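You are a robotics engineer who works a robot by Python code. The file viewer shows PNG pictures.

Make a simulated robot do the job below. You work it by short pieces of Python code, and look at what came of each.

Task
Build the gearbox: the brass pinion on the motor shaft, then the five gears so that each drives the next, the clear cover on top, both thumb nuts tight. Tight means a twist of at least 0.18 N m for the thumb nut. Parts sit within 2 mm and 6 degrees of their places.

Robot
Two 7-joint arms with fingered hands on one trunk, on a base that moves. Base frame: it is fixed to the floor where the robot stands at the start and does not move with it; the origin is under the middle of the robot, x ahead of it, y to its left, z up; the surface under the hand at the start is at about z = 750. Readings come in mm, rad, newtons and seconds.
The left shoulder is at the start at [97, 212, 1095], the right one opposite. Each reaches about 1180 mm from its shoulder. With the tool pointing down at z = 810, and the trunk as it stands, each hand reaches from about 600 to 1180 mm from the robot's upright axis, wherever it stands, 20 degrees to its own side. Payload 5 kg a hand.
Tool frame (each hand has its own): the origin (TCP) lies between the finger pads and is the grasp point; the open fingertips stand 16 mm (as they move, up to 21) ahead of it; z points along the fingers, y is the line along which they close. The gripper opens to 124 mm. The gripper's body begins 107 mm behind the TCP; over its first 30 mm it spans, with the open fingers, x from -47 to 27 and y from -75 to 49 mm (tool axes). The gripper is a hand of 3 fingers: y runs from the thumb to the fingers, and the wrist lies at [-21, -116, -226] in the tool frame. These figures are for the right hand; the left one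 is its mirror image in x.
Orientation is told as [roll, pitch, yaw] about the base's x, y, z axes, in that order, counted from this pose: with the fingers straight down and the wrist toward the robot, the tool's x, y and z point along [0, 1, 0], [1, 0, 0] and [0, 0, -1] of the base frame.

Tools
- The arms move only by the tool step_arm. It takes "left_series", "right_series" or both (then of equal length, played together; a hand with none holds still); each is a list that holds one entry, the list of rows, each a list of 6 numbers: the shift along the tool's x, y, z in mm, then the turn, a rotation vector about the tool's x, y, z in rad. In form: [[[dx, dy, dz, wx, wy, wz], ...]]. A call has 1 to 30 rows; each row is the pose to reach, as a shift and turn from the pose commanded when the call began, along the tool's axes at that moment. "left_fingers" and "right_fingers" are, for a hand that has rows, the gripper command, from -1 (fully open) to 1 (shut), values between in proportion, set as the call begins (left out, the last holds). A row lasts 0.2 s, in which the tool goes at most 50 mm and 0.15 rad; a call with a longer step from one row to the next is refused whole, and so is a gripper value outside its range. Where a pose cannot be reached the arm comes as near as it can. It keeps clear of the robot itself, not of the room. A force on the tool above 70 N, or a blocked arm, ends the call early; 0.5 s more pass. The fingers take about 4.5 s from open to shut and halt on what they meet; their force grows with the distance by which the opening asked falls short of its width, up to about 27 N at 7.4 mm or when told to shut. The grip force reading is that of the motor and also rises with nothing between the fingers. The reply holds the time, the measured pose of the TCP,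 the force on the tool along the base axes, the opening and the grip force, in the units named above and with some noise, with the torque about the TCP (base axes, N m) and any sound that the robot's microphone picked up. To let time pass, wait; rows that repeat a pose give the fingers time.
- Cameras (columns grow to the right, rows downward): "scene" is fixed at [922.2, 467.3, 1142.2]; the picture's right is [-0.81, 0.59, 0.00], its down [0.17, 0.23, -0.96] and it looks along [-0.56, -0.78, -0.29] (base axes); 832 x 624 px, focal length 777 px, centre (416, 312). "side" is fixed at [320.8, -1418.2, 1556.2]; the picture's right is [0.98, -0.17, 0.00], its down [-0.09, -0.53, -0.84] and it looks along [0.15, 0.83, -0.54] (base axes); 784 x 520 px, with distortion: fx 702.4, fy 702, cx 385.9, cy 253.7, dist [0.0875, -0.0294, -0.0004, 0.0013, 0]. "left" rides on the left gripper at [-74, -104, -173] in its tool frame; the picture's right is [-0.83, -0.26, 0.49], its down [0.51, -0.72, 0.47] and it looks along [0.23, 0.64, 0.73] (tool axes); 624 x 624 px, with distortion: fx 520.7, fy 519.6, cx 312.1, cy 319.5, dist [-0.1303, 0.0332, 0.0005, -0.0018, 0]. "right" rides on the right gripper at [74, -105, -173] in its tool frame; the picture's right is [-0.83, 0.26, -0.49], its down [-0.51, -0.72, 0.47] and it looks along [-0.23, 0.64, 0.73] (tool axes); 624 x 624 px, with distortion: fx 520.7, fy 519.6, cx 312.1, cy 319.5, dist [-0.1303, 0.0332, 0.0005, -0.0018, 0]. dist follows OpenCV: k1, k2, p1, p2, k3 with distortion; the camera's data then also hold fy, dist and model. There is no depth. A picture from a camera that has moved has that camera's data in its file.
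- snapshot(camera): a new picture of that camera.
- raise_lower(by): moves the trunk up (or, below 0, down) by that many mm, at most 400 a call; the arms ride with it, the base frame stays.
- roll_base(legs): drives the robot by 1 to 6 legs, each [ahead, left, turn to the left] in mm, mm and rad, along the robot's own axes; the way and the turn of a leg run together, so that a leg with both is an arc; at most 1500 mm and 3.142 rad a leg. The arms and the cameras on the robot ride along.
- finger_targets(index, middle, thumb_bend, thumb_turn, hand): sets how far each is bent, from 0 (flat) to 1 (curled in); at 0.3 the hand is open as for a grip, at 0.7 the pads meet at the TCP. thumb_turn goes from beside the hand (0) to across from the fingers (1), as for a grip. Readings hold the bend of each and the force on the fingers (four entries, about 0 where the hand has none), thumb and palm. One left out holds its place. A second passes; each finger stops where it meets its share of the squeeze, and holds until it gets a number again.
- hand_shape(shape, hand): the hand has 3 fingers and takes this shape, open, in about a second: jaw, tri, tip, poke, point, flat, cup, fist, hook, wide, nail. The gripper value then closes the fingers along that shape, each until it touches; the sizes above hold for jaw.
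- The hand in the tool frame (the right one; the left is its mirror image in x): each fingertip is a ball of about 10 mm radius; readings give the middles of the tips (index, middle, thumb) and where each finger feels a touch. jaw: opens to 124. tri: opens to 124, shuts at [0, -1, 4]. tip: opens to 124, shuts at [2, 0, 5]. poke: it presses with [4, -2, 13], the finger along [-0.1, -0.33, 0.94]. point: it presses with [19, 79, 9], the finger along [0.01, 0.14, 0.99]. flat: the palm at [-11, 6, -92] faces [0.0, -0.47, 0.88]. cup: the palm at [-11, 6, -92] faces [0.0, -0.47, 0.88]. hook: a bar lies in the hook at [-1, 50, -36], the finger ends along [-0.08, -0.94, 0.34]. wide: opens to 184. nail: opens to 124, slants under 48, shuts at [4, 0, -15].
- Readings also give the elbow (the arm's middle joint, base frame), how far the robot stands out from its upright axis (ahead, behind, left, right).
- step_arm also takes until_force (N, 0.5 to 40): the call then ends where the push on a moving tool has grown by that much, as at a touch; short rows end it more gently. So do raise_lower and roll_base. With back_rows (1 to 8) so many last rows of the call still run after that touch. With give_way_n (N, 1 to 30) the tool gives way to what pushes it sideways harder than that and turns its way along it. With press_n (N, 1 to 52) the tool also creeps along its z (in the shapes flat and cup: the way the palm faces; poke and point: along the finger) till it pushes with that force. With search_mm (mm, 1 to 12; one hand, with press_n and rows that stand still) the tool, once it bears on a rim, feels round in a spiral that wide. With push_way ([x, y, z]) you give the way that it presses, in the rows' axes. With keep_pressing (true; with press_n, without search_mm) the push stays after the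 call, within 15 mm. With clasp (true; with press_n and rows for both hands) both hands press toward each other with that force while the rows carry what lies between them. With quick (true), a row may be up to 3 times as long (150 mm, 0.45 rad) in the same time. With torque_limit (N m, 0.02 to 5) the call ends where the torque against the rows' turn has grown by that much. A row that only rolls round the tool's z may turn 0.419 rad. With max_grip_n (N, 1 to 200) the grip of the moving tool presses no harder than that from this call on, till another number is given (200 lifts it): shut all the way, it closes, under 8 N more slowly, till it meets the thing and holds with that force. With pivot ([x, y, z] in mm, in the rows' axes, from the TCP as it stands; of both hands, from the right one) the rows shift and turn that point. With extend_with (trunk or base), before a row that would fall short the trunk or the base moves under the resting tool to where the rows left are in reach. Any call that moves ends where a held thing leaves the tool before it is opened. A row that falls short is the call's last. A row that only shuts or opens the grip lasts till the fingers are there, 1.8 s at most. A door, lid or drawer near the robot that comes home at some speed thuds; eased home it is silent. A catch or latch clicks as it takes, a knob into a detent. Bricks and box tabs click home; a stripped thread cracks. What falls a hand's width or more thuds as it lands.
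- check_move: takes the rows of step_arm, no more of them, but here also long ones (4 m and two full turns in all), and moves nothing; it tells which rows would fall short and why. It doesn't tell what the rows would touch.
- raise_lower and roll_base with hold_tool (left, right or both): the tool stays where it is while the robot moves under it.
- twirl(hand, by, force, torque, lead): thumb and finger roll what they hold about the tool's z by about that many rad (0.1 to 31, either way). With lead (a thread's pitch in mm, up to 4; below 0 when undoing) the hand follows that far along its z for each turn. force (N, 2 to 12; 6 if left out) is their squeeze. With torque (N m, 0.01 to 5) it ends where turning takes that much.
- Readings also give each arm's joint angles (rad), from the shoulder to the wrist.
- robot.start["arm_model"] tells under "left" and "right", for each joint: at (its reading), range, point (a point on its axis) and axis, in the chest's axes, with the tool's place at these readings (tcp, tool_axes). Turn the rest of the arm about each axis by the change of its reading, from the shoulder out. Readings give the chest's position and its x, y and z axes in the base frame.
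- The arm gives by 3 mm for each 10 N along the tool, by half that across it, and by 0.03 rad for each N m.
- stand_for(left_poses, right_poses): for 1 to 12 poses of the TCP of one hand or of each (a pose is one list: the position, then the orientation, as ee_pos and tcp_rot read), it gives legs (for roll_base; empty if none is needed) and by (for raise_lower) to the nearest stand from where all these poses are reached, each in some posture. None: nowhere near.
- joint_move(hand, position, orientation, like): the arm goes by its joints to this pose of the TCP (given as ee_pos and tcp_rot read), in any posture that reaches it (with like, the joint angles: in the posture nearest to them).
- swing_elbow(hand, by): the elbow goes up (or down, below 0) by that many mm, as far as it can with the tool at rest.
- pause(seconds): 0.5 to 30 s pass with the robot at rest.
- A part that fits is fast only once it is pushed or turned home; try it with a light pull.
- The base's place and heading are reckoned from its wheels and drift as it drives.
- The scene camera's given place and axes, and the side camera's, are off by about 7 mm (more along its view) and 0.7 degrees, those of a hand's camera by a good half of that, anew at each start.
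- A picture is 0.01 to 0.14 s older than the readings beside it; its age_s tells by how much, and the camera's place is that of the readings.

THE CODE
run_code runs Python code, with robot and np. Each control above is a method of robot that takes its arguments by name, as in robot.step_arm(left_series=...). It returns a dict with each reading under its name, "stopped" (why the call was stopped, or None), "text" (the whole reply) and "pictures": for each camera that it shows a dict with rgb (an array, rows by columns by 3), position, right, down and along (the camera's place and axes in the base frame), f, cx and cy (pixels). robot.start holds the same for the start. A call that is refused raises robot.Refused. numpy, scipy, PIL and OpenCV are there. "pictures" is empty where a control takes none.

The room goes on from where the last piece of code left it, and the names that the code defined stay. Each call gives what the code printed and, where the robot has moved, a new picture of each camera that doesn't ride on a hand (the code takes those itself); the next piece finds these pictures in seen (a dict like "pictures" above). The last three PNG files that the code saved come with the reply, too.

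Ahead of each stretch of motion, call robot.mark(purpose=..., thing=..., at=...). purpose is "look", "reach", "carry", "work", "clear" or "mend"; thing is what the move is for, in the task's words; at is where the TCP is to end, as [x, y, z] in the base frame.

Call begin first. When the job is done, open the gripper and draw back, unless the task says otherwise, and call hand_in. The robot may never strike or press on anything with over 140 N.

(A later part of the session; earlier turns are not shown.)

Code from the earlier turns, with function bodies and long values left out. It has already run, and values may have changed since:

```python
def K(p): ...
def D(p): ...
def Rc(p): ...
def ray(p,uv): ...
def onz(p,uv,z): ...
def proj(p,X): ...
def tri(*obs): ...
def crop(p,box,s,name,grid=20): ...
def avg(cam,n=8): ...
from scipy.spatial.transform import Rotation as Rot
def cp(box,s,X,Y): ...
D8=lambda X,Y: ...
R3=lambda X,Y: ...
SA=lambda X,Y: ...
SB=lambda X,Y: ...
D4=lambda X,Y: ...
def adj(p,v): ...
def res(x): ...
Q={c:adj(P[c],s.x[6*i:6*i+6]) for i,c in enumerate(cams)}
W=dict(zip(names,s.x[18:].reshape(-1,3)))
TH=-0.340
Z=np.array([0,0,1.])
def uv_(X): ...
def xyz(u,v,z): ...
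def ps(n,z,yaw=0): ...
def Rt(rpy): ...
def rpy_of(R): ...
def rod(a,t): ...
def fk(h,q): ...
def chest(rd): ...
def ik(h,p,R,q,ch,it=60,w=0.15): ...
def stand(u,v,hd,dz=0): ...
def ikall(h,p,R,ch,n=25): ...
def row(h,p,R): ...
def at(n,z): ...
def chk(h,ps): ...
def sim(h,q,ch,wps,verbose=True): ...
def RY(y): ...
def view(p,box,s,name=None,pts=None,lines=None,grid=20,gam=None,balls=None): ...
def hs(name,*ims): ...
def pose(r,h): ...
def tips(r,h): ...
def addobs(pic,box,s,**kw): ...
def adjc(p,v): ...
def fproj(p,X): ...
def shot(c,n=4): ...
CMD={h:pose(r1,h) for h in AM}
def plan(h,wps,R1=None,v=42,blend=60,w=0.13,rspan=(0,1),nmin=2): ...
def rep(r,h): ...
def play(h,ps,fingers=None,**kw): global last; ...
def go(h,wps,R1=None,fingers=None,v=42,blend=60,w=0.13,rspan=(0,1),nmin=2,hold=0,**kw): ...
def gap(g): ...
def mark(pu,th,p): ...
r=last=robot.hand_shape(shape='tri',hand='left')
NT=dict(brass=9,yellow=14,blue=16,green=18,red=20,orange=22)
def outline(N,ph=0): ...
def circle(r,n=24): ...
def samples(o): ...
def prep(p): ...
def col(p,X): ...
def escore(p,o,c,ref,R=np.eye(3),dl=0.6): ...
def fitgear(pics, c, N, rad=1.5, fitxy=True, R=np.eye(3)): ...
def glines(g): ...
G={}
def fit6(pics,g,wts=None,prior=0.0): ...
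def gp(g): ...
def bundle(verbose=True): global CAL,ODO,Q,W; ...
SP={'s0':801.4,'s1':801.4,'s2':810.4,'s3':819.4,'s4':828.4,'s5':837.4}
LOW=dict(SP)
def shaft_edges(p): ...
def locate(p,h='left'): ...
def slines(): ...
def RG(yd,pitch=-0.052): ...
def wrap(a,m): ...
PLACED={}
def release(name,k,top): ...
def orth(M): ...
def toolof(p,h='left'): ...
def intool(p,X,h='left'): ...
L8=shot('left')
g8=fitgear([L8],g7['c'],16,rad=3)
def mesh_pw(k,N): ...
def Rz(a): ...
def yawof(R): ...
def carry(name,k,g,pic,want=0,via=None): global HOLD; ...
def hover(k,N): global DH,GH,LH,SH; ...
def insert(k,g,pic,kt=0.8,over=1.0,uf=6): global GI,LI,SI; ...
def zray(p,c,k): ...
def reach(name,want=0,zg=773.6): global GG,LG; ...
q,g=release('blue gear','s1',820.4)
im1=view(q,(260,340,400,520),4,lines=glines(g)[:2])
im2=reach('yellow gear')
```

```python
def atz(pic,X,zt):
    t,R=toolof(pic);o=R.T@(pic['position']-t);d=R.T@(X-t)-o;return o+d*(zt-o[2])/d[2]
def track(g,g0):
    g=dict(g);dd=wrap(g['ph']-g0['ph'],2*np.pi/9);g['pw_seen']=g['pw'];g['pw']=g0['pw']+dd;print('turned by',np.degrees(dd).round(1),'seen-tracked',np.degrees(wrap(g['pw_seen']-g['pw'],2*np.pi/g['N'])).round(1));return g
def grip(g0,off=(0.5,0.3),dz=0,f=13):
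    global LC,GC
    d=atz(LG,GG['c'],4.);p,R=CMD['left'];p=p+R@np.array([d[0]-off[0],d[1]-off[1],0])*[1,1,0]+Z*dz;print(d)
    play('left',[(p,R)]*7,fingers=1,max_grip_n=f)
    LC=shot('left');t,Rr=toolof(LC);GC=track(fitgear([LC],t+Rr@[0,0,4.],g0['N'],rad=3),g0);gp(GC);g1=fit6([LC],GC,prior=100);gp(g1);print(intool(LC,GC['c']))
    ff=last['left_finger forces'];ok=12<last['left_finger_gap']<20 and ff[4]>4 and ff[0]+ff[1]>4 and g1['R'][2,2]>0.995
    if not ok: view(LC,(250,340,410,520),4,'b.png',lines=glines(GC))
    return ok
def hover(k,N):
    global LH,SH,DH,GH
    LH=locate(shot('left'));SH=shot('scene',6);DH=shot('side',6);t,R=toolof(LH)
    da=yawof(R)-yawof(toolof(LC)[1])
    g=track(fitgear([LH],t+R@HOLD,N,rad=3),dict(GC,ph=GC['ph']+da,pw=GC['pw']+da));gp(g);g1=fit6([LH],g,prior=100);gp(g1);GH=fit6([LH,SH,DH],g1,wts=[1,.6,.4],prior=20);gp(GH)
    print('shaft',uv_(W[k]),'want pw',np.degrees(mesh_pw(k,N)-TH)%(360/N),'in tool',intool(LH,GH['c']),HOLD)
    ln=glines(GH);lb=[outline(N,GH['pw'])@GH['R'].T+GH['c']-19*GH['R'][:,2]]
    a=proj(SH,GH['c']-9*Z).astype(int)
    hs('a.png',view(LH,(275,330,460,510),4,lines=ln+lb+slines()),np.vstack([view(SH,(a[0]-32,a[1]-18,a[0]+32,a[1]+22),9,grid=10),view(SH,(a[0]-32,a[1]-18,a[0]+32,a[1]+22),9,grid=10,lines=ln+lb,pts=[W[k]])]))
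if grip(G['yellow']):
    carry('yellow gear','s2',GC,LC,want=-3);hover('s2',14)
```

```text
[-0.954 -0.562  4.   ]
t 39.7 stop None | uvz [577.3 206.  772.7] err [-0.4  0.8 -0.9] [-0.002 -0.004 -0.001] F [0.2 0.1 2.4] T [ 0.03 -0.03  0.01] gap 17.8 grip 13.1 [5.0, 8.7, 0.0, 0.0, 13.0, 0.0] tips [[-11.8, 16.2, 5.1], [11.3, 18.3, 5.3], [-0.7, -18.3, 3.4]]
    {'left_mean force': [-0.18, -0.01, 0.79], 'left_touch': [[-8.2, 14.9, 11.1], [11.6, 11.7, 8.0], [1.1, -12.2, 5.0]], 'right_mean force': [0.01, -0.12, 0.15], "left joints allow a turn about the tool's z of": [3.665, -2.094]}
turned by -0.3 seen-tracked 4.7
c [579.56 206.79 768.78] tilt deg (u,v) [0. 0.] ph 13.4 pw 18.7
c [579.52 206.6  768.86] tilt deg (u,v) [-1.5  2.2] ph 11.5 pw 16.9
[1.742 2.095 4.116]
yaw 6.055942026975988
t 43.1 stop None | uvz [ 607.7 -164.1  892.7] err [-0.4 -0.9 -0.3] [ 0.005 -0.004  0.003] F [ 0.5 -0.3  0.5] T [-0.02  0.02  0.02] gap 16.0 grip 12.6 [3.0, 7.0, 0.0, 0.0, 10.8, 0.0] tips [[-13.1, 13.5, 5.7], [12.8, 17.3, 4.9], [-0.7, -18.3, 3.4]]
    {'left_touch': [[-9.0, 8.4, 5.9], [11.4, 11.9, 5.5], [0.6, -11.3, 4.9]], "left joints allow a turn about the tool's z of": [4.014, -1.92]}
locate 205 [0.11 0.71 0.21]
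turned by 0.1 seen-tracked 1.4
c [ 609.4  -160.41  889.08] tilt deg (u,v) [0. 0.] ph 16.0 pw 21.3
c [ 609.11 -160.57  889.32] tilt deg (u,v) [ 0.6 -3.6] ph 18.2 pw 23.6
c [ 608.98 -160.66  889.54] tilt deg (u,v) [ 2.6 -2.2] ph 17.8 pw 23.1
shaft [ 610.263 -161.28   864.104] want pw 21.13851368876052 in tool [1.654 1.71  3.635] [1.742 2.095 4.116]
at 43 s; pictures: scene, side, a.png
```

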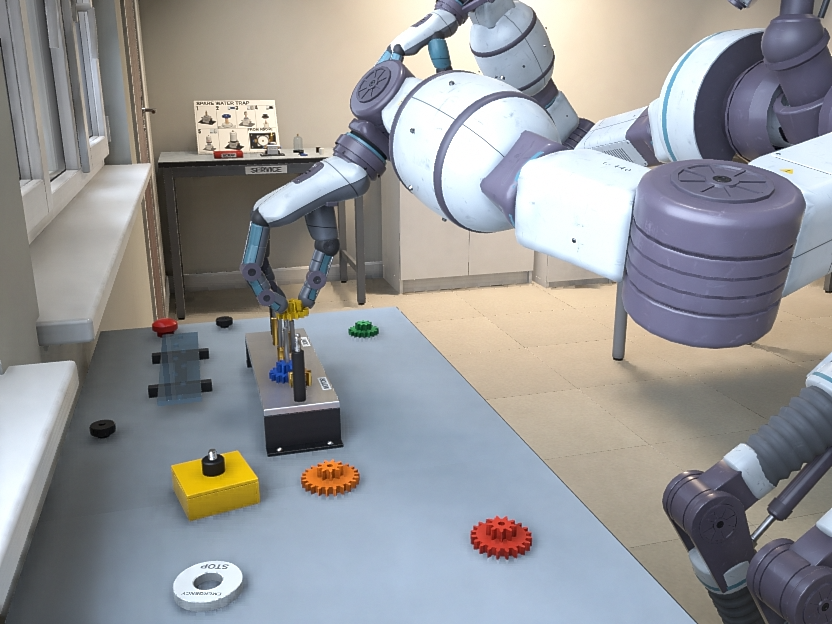

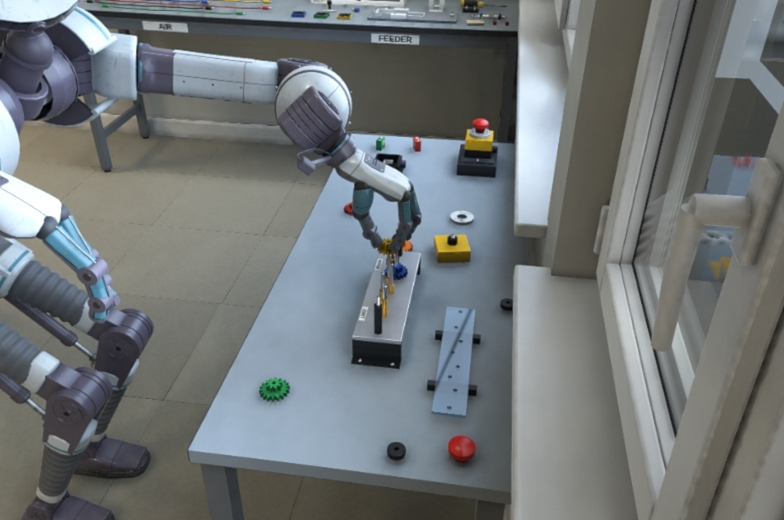

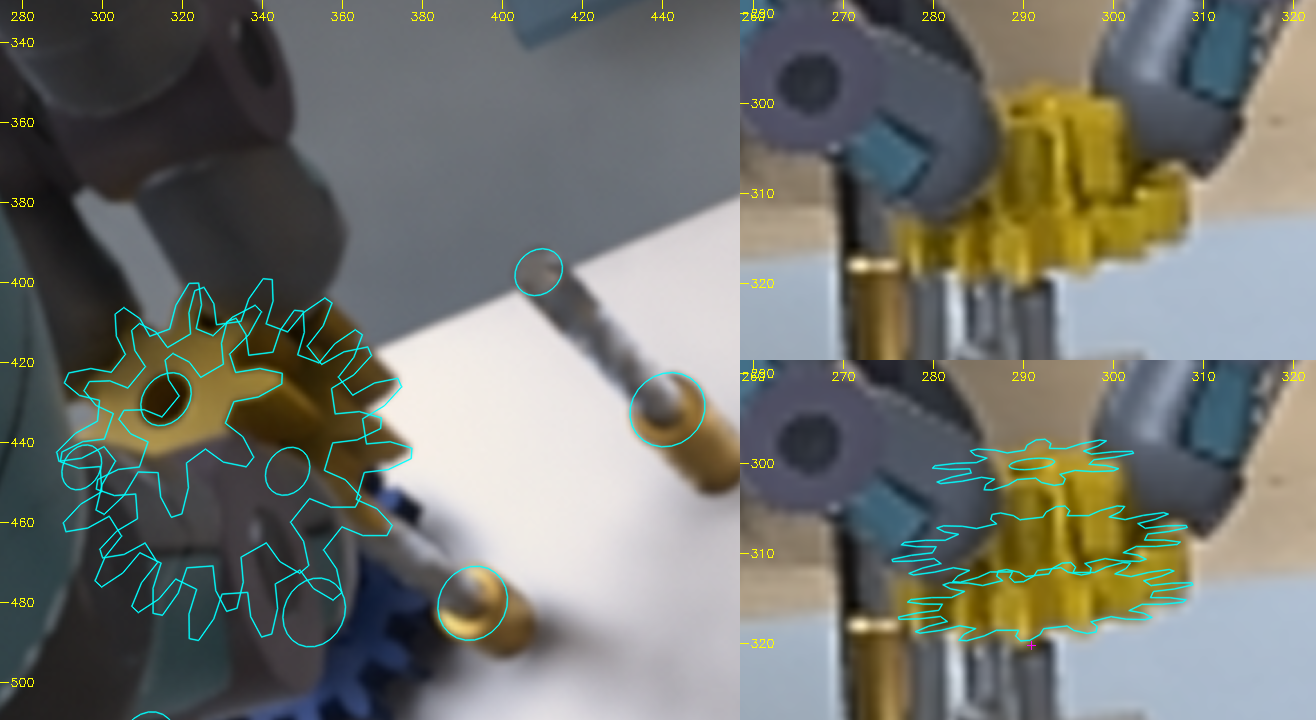

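```python
GH['pw']-=np.radians(0.7);GH['c']=GH['c']+xyz(0.3,0.1,-0.4)
insert('s2',GH,LH,kt=0.6,over=0.5)
```

```text
shift [ 1.2 -0.9  0. ] da -1.26600801085505
t 46.8 stop None | uvz [ 609.1 -164.5  834.3] err [-0.2 -0.3  1.6] [-0.004 -0.004  0.003] F [-2.6 -1.   1.7] T [-0.01 -0.03  0.02] gap 15.7 grip 13.3 [3.9, 9.5, 0.1, 0.1, 12.8, 0.0] tips [[-12.0, 13.9, 5.3], [12.4, 17.9, 5.0], [-0.3, -19.8, 3.2]]
    {'left_touch': [[-5.3, 9.6, 6.2], [10.5, 11.8, 6.1], [1.5, -11.9, 4.9]], "left joints allow a turn about the tool's z of": [4.014, -1.745]}
locate 133 [ 0.04  0.88 -0.83]
c [ 611.23 -161.69  829.49] tilt deg (u,v) [0. 0.] ph 12.2 pw 1.7
seat 829.4 by ray (np.float64(830.2), np.float64(0.9)) want pw 21.13851368876052
at 47 s; pictures: scene, side, a.png
```

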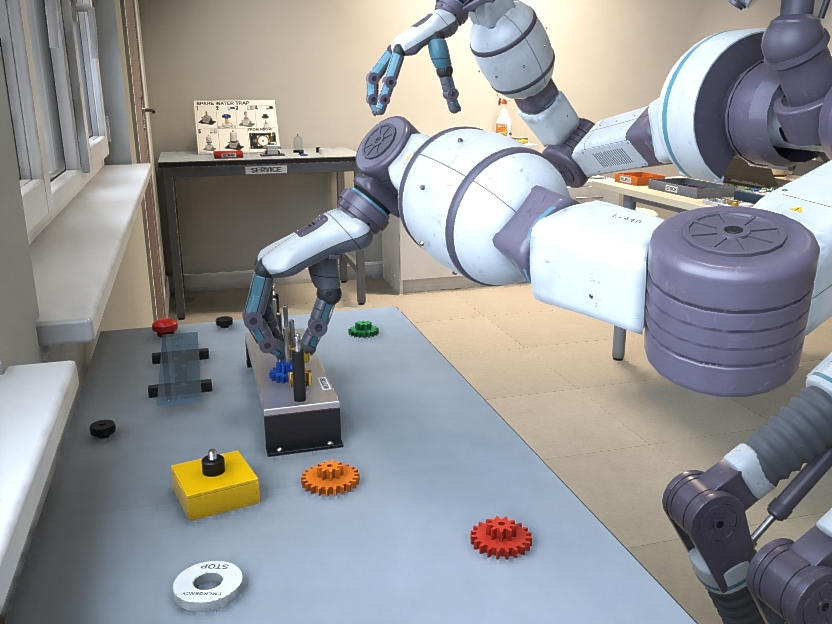

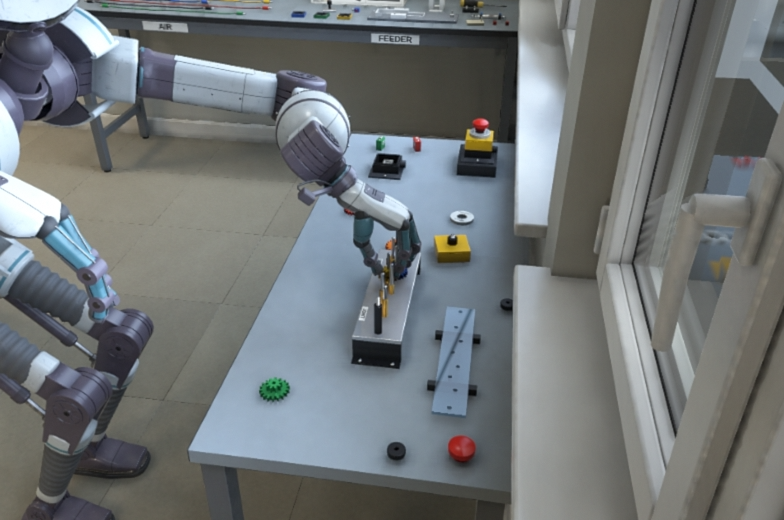

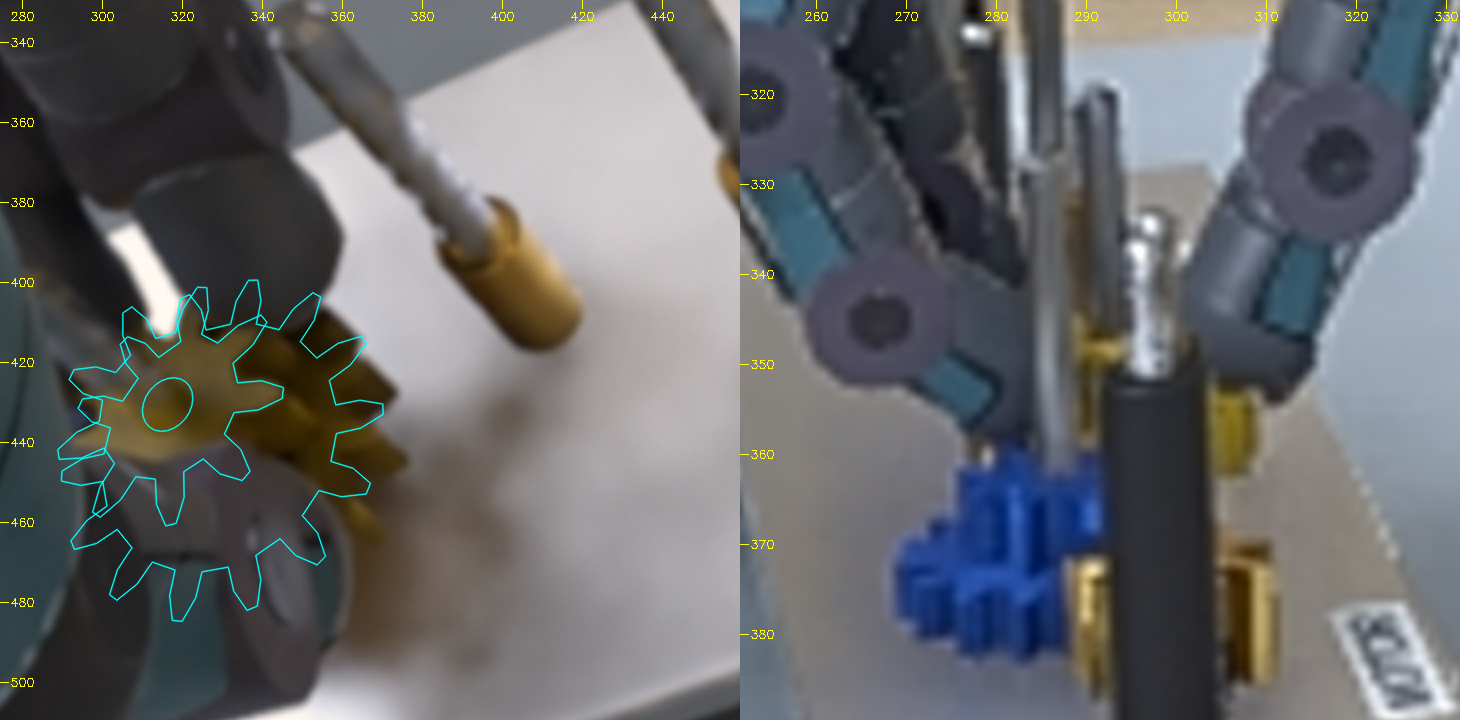

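```python
q,g=release('yellow gear','s2',829.4);print(zray(q,g['c'],'s2'));im1=view(q,(260,340,400,520),4,lines=glines(g)[:2])
im2=reach('red gear',zg=774.5);hs('a.png',im1,im2);
S=shot('scene');view(S,(440,480,560,570),6,'b.png',grid=10);
```

```text
t 48.3 stop None | uvz [ 610.2 -162.6  832.2] err [ 0.8  1.5 -1.2] [-0.004 -0.004  0.003] F [-0.1  0.1 -0.2] T [ 0.03 -0.04 -0.01] gap 33.3 grip 0.1 [0.1, 0.0, 0.1, 0.1, 0.1, 0.0] tips [[-12.1, 25.1, 3.6], [11.9, 25.9, 4.4], [-0.1, -25.6, 2.7]]
    {"left joints allow a turn about the tool's z of": [4.014, -1.745]}
locate 133 [ 0.9   0.3  -0.35]
c [ 610.7  -161.96  829.4 ] tilt deg (u,v) [0. 0.] ph 7.7 pw 15.1
shaft [ 610.263 -161.28   864.104]
(np.float64(829.4), np.float64(0.8))
c [477.54 188.54 769.5 ] tilt deg (u,v) [0. 0.] ph 27.6 pw 7.7
yaw -2.4053032629442157
t 51.9 stop None | uvz [479.8 189.  774.4] err [ 2.3  0.8 -0.1] [-0.004  0.002 -0.001] F [-0.9 -0.4  5.7] T [0.01 0.15 0.04] gap 33.3 grip 0.1 [0.0, 0.0, 0.0, 0.1, 6.6, 0.0] tips [[-12.1, 25.1, 3.6], [11.3, 24.7, 5.0], [-0.1, -25.6, 2.7]]
    {'left_touch': [None, None, [0.7, -29.1, 14.8]], "left joints allow a turn about the tool's z of": [3.84, -1.92]}
c [478.13 188.76 769.5 ] tilt deg (u,v) [0. 0.] ph 27.7 pw 8.0
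in tool [-2.882 -2.277  6.843]
at 52 s; pictures: scene, side, a.png, b.png
```

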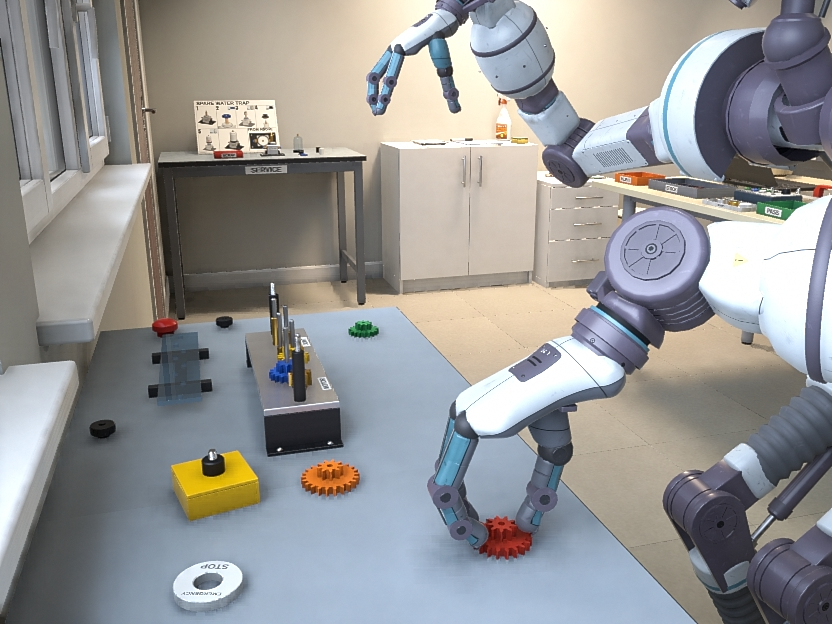

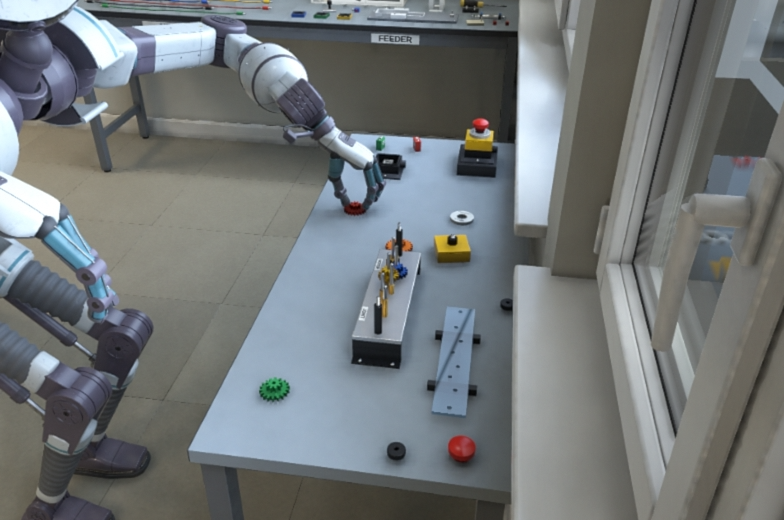

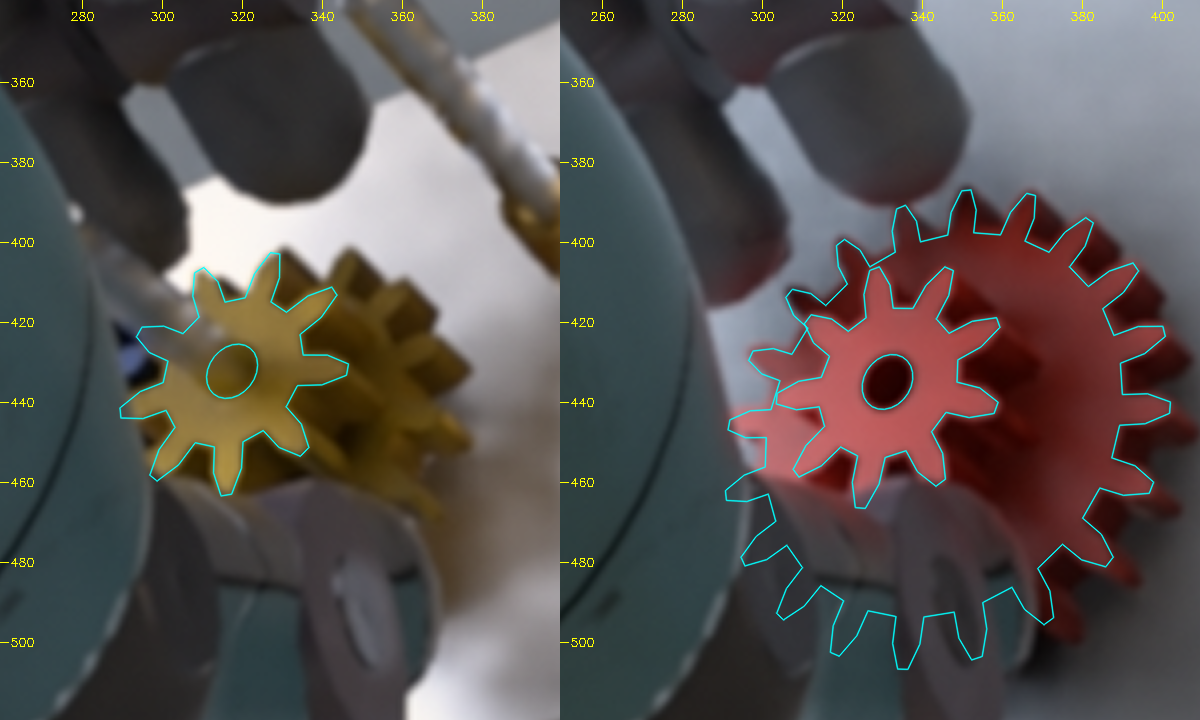

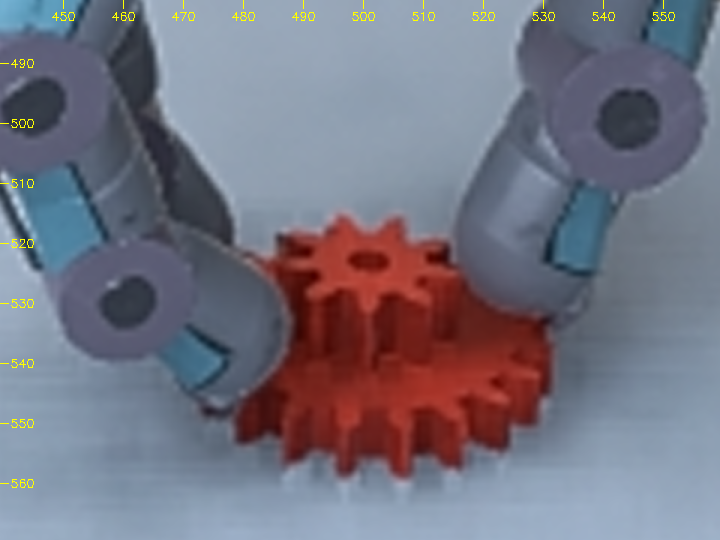

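```python
def grip(g0,off=(0.5,0.3),dz=0,f=13,pitch=None,zt=4.5):
    global LC,GC
    d=atz(LG,GG['c'],zt);p,R=CMD['left'];p=p+R@np.array([d[0]-off[0],d[1]-off[1],0])*[1,1,0]+Z*dz;print(d)
    if pitch is not None: R=RG(np.degrees(yawof(R)),pitch)
    if np.linalg.norm(p-CMD['left'][0])>2.5: play('left',[(p,R)])
    play('left',[(p,R)]*6,fingers=1,max_grip_n=f)
    LC=shot('left');t,Rr=toolof(LC);GC=track(fitgear([LC],t+Rr@[0,0,4.5],g0['N'],rad=3),g0);gp(GC);g1=fit6([LC],GC,prior=100);gp(g1);print(intool(LC,GC['c']))
    ff=last['left_finger forces'];ok=12<last['left_finger_gap']<20 and ff[4]>4 and ff[0]+ff[1]>4 and g1['R'][2,2]>0.995
    if not ok: view(LC,(250,340,410,520),4,'b.png',lines=glines(GC))
    return ok
if grip(GG,off=(-1,0.6),dz=0.9,pitch=-0.013,zt=5.3):
    carry('red gear','s3',GC,LC,want=0);hover('s3',20)
```

```text
[-3.462 -3.132  5.3  ]
t 52.5 stop None | uvz [476.8 187.1 773.5] err [ 3.1  1.2 -1.9] [-0.003 -0.007  0.001] F [ 0.  -0.1 -0.2] T [-0.03  0.01 -0.01] gap 29.7 grip 0.0 [0.1, 0.1, 0.0, 0.0, 0.0, 0.0] tips [[-12.1, 25.1, 3.6], [11.3, 24.7, 5.0], [0.3, -26.1, 3.5]]
    {"left joints allow a turn about the tool's z of": [3.84, -1.92]}
t 54.8 stop None | uvz [475.9 186.5 774.2] err [ 2.2  0.6 -1.2] [-0.003 -0.007  0.001] F [ 0.2 -0.6  1.8] T [0.02 0.04 0.03] gap 15.9 grip 9.3 [5.6, 2.0, 0.0, 0.0, 7.5, 0.0] tips [[-13.5, 16.0, 5.7], [11.9, 17.3, 3.4], [1.2, -20.2, 2.8]]
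    {'left_mean force': [0.26, 0.15, 0.95], 'left_touch': [[-10.0, 8.7, 6.0], [7.0, 10.5, 6.0], [-1.2, -12.2, 7.0]], 'right_mean force': [0.16, 0.14, 0.1], "left joints allow a turn about the tool's z of": [3.84, -1.92]}
turned by 3.3 seen-tracked 0.0
c [474.36 186.55 770.53] tilt deg (u,v) [0. 0.] ph 30.9 pw 11.3
c [474.17 186.44 770.87] tilt deg (u,v) [-0.8 -0.4] ph 31.0 pw 11.3
[-1.617 -0.772  4.49 ]
yaw -4.485316633882354
t 55.9 stop stopped in row 4 (left hand): the held thing left the tool; the commanded pose is now the measured one | uvz [471.5 188.8 849.9] err [0. 0. 0.] [0. 0. 0.] F [ 0.9 -0.5 -0.6] T [-0.    0.01 -0.05] gap 1.0 grip 0.1 [0.1, 0.1, 0.1, 0.1, 0.0, 0.0] tips [[-11.9, 7.8, 5.2], [12.1, 12.2, 4.4], [0.6, -13.1, 4.7]]
    {"left joints allow a turn about the tool's z of": [3.84, -1.92], 'stopped in row 4 (left hand)': 'the held thing left the tool; the commanded pose is now the measured one'}
locate 0 [0. 0. 0.]
turned by 8.2 seen-tracked -2.9
c [475.84 184.84 845.63] tilt deg (u,v) [0. 0.] ph 39.0 pw 1.3
c [475.52 185.06 845.95] tilt deg (u,v) [ -3.8 -10. ] ph 4.0 pw 6.3
c [474.45 184.22 847.52] tilt deg (u,v) [ -6.5 -13.1] ph 5.5 pw 7.8
shaft [ 621.547 -195.907  864.102] want pw 9.196245140829838 in tool [-2.302  3.242  2.66 ] [-1.617 -0.772  4.49 ]
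at 56 s; pictures: scene, side, a.png
```

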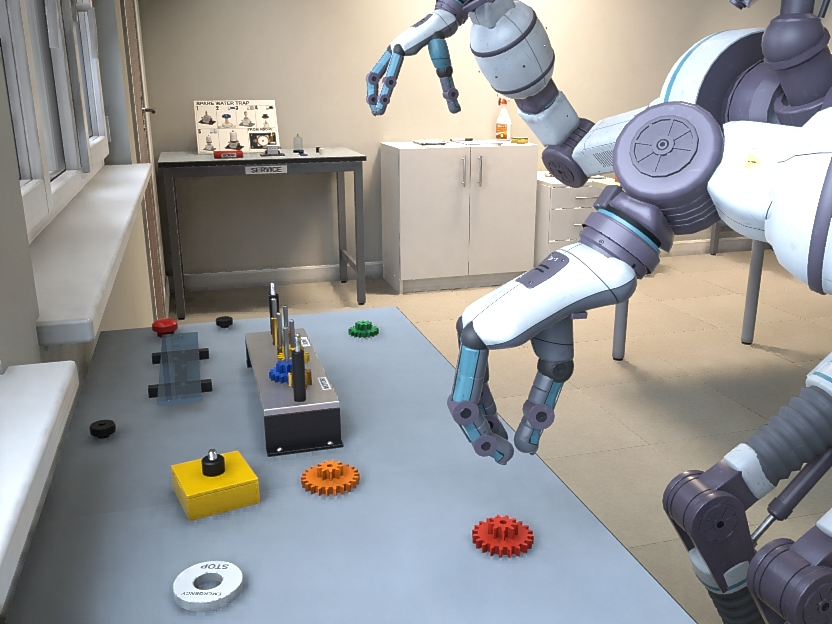

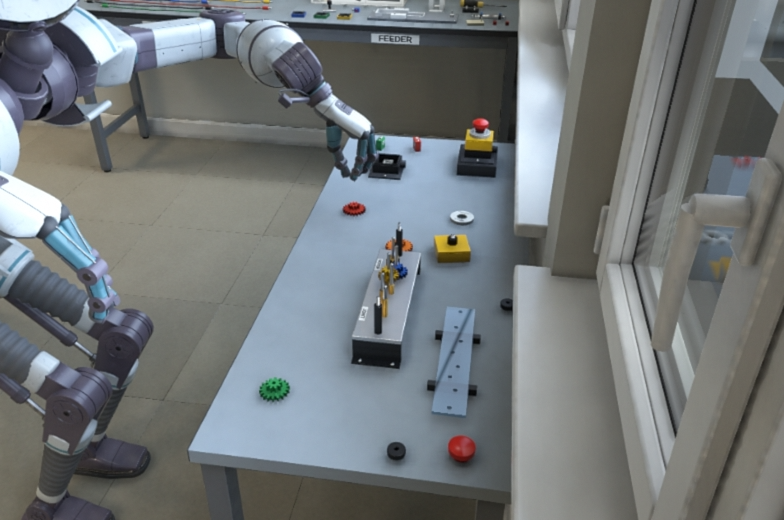

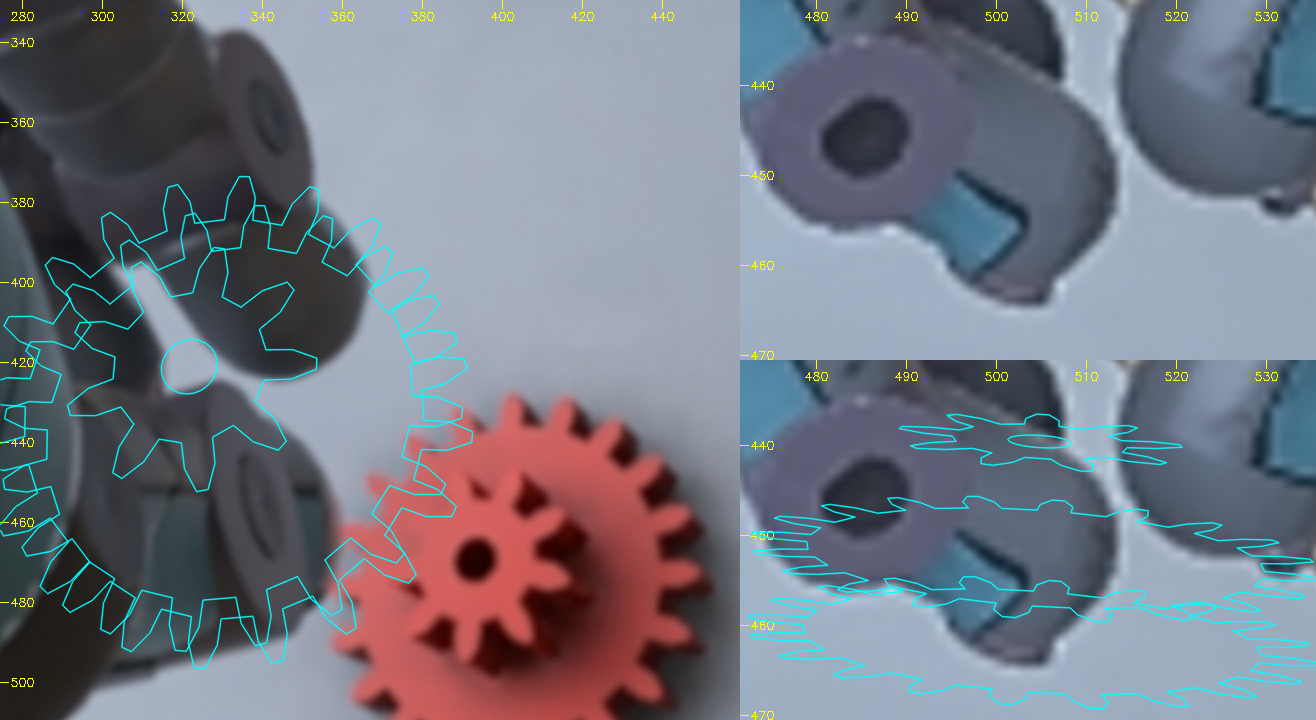

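```python
S=shot('scene');gs=fitgear([S],onz(S,(503,521),768.5),20,rad=3);gp(gs)
L9=shot('left');g9=fitgear([L9],onz(L9,(393.3,469.5),768.5),20);gp(g9)
yaw=wrap(np.degrees(g9['ph']-TH)-10,40);R=RG(yaw,-0.028);print(yaw)
c=(gs['c']+g9['c'])/2;pg=np.r_[(c-R@[1.2,0.8,0])[:2],780]
mark('mend','red gear',pg-Z*7)
go('left',[pg],R,fingers=gap(27),nmin=7)
LG=shot('left');GG=fitgear([LG],c,20,rad=3);gp(GG);print('in tool',intool(LG,GG['c']))
S=shot('scene');hs('a.png',view(LG,(250,340,420,520),4,lines=glines(GG)),view(S,(440,470,560,570),6,grid=10,balls=[(t,9.3) for t in tips(last,'left')]));
```

```text
c [474.71 185.42 768.5 ] tilt deg (u,v) [0. 0.] ph 29.6 pw 9.7
c [475.7 184.2 768.5] tilt deg (u,v) [0. 0.] ph 29.5 pw 9.7
19.532214349330644
t 57.7 stop None | uvz [473.6 181.7 780.6] err [-1.2 -1.7  0.6] [ 0.001  0.003 -0.005] F [-0.8  0.2  1.1] T [ 0.03  0.   -0.02] gap 24.5 grip 0.0 [0.0, 0.0, 0.0, 0.0, 0.1, 0.0] tips [[-12.6, 23.0, 4.5], [11.8, 22.7, 4.8], [0.0, -24.7, 4.0]]
    {"left joints allow a turn about the tool's z of": [4.363, -1.571]}
c [476.78 186.1  768.5 ] tilt deg (u,v) [0. 0.] ph 31.3 pw 10.1
in tool [ 3.328  3.591 12.556]
at 58 s; pictures: scene, side, a.png
```

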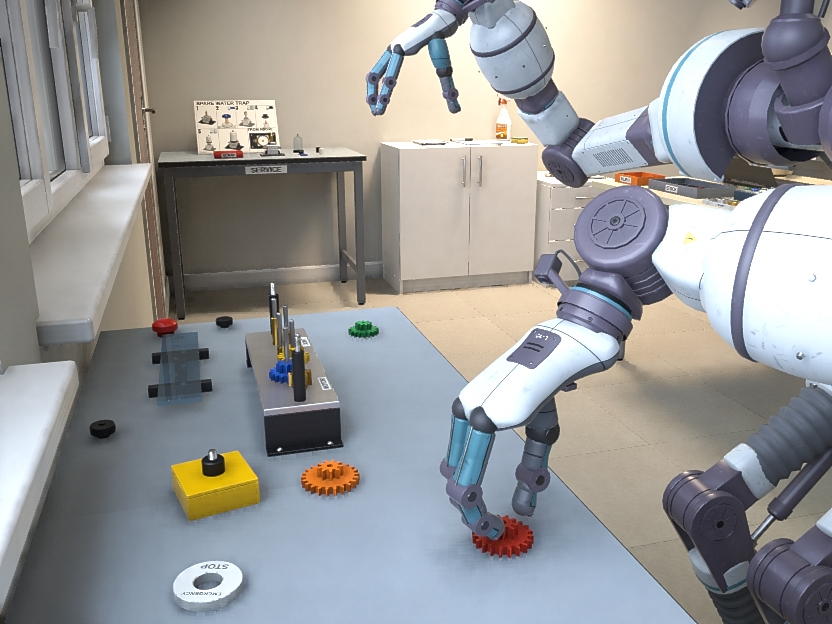

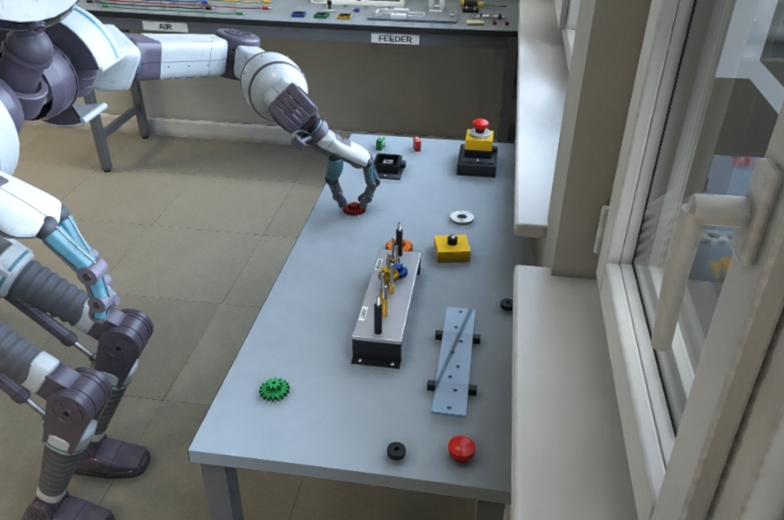

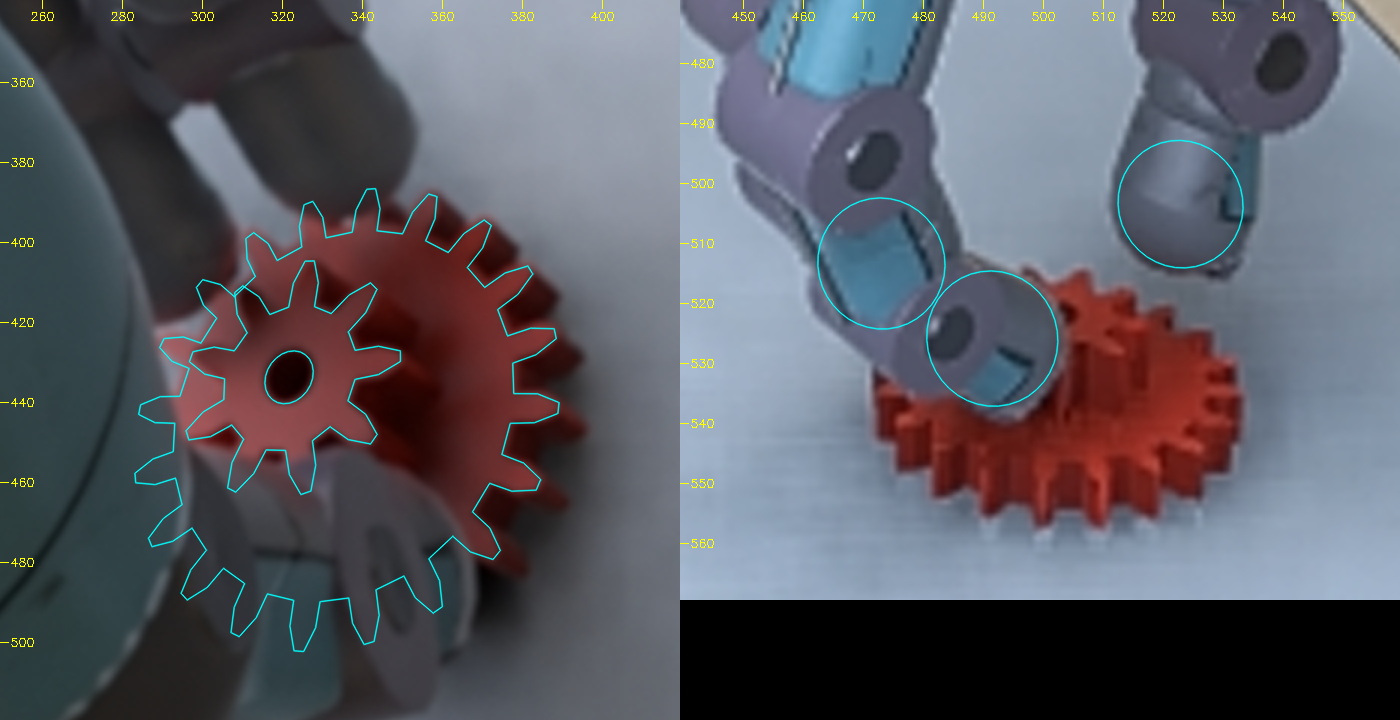

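```python
p,R=CMD['left'];p1=p+R@np.array([2,2.6,0])*[1,1,0]
play('left',[(p1-Z*d,R) for d in [2,4,5.5,6.5,7.2,7.9,8.6,9.3,10]],until_force=2.5)
pz=CMD['left'][0]
LG=shot('left');t,Rr=toolof(LG);GG=fitgear([LG],t+Rr@[1,1,4.3],20,rad=3);print('in tool',intool(LG,GG['c']))
play('left',[CMD['left']]*5,fingers=1,max_grip_n=9,press_n=2.5)
LC=shot('left');t,Rr=toolof(LC);GC=fitgear([LC],t+Rr@[1,1,4.3],20,rad=3);gp(GC);print(intool(LC,GC['c']));gp(fit6([LC],GC,prior=100))
S=shot('scene');hs('a.png',view(LC,(250,340,420,520),4,lines=glines(GC)),view(S,(440,470,560,570),6,grid=10));
```

```text
t 59.5 stop stopped in row 6 (left hand): the force on the tool changed by as much as was asked; the commanded pose now lies on the row's line, as far along as the tool got | uvz [476.2 185.7 774.1] err [0. 0. 0.] [ 0.002  0.003 -0.005] F [-0.3 -0.5  0.2] T [-0.01 -0.    0.01] gap 24.7 grip 0.0 [0.0, 0.0, 0.1, 0.1, 0.3, 0.0] tips [[-12.6, 23.0, 4.5], [11.8, 22.7, 4.8], [0.0, -24.7, 4.0]]
    {'left_touch': [None, None, [6.4, -26.2, 16.8]], "left joints allow a turn about the tool's z of": [4.189, -1.571], 'stopped in row 6 (left hand)': "the force on the tool changed by as much as was asked; the commanded pose now lies on the row's line, as far along as the tool got"}
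in tool [ 0.076 -1.345  4.237]
t 61.6 stop None | uvz [475.9 185.7 774.1] err [0. 0. 0.] [ 0.002  0.004 -0.006] F [-0.6  1.   2.4] T [-0.01  0.06 -0.02] gap 16.4 grip 9.5 [3.4, 5.6, 0.1, 0.0, 7.8, 0.0] tips [[-11.8, 16.3, 4.7], [13.6, 19.4, 4.9], [-0.4, -19.8, 4.5]]
    {'left_mean force': [0.05, -0.01, 2.67], 'left_touch': [[-6.7, 12.5, 6.7], [9.5, 13.0, 5.1], [-2.3, -23.8, 15.4]], 'right_mean force': [-0.03, -0.15, 0.05], "left joints allow a turn about the tool's z of": [4.189, -1.571]}
c [478.6  187.28 771.  ] tilt deg (u,v) [0. 0.] ph 32.7 pw 12.7
[0.992 1.998 4.324]
c [478.44 187.17 771.22] tilt deg (u,v) [-2. -1.] ph 32.6 pw 12.6
at 62 s; pictures: scene, side, a.png
```

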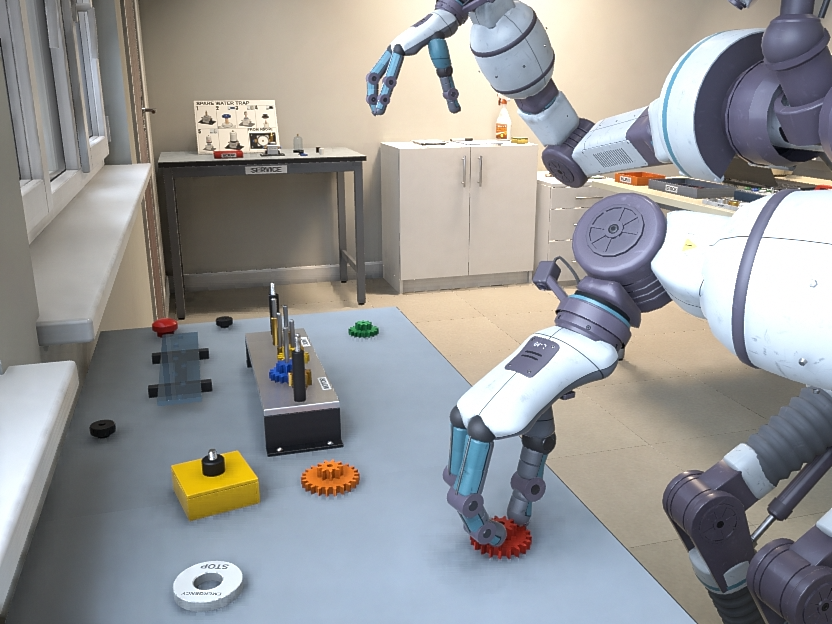

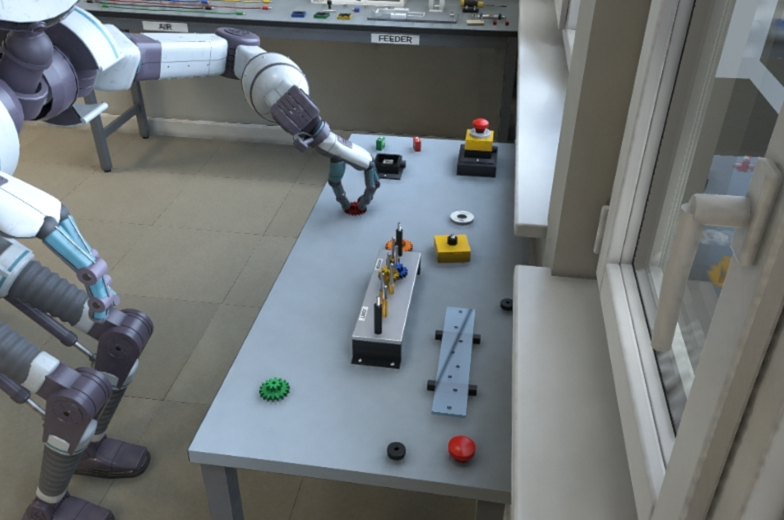

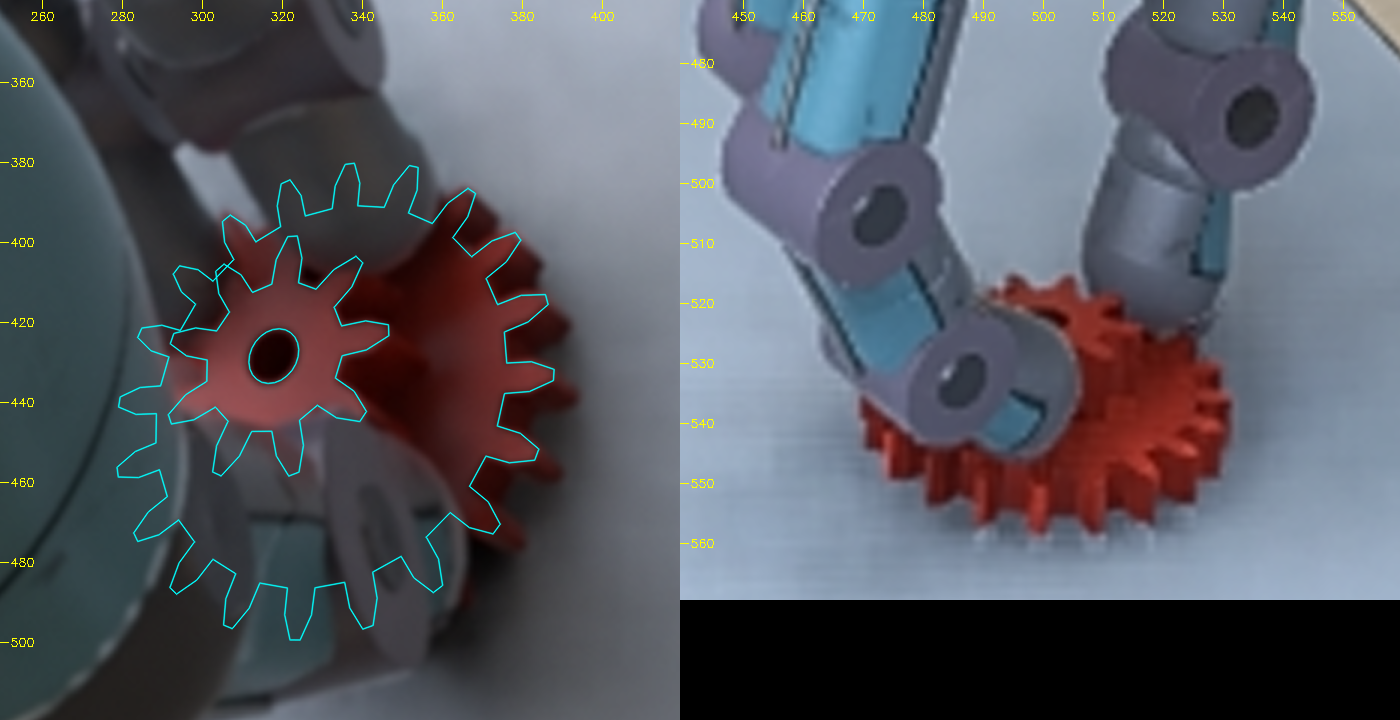

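```python
p,R=CMD['left'];mark('carry','red gear',at('s3',843))
play('left',[(p+Z*d,R) for d in [0.8,2,5,12]])
LC=shot('left');S=shot('scene');t,Rr=toolof(LC);GC=fitgear([LC],t+Rr@[1,1,5],20,rad=3);gp(GC);print(intool(LC,GC['c']));g1=fit6([LC],GC,prior=50);gp(g1);print(intool(LC,g1['c']))
hs('a.png',view(LC,(250,340,420,520),4,lines=glines(g1)),view(S,(440,460,560,560),6,grid=10));
```

```text
t 62.8 stop None | uvz [475.4 186.8 785.6] err [-0.5  1.1 -0.5] [ 0.002  0.002 -0.003] F [-0.2 -0.2 -0.5] T [ 0.01 -0.02 -0.01] gap 15.0 grip 6.3 [1.8, 3.9, 0.0, 0.1, 4.7, 0.1] tips [[-11.2, 14.8, 3.6], [12.9, 18.0, 5.5], [-1.5, -17.8, 4.2]]
    {'left_touch': [[-6.2, 10.9, 6.1], [7.8, 13.0, 6.2], [1.2, -10.7, 7.2]], "left joints allow a turn about the tool's z of": [4.189, -1.571]}
c [476.99 188.26 780.29] tilt deg (u,v) [0. 0.] ph 30.2 pw 9.4
[1.421 1.081 5.004]
c [476.74 187.93 780.58] tilt deg (u,v) [-5.6 -2.1] ph 31.0 pw 10.2
[1.198 0.75  4.701]
at 63 s; pictures: scene, side, a.png
```

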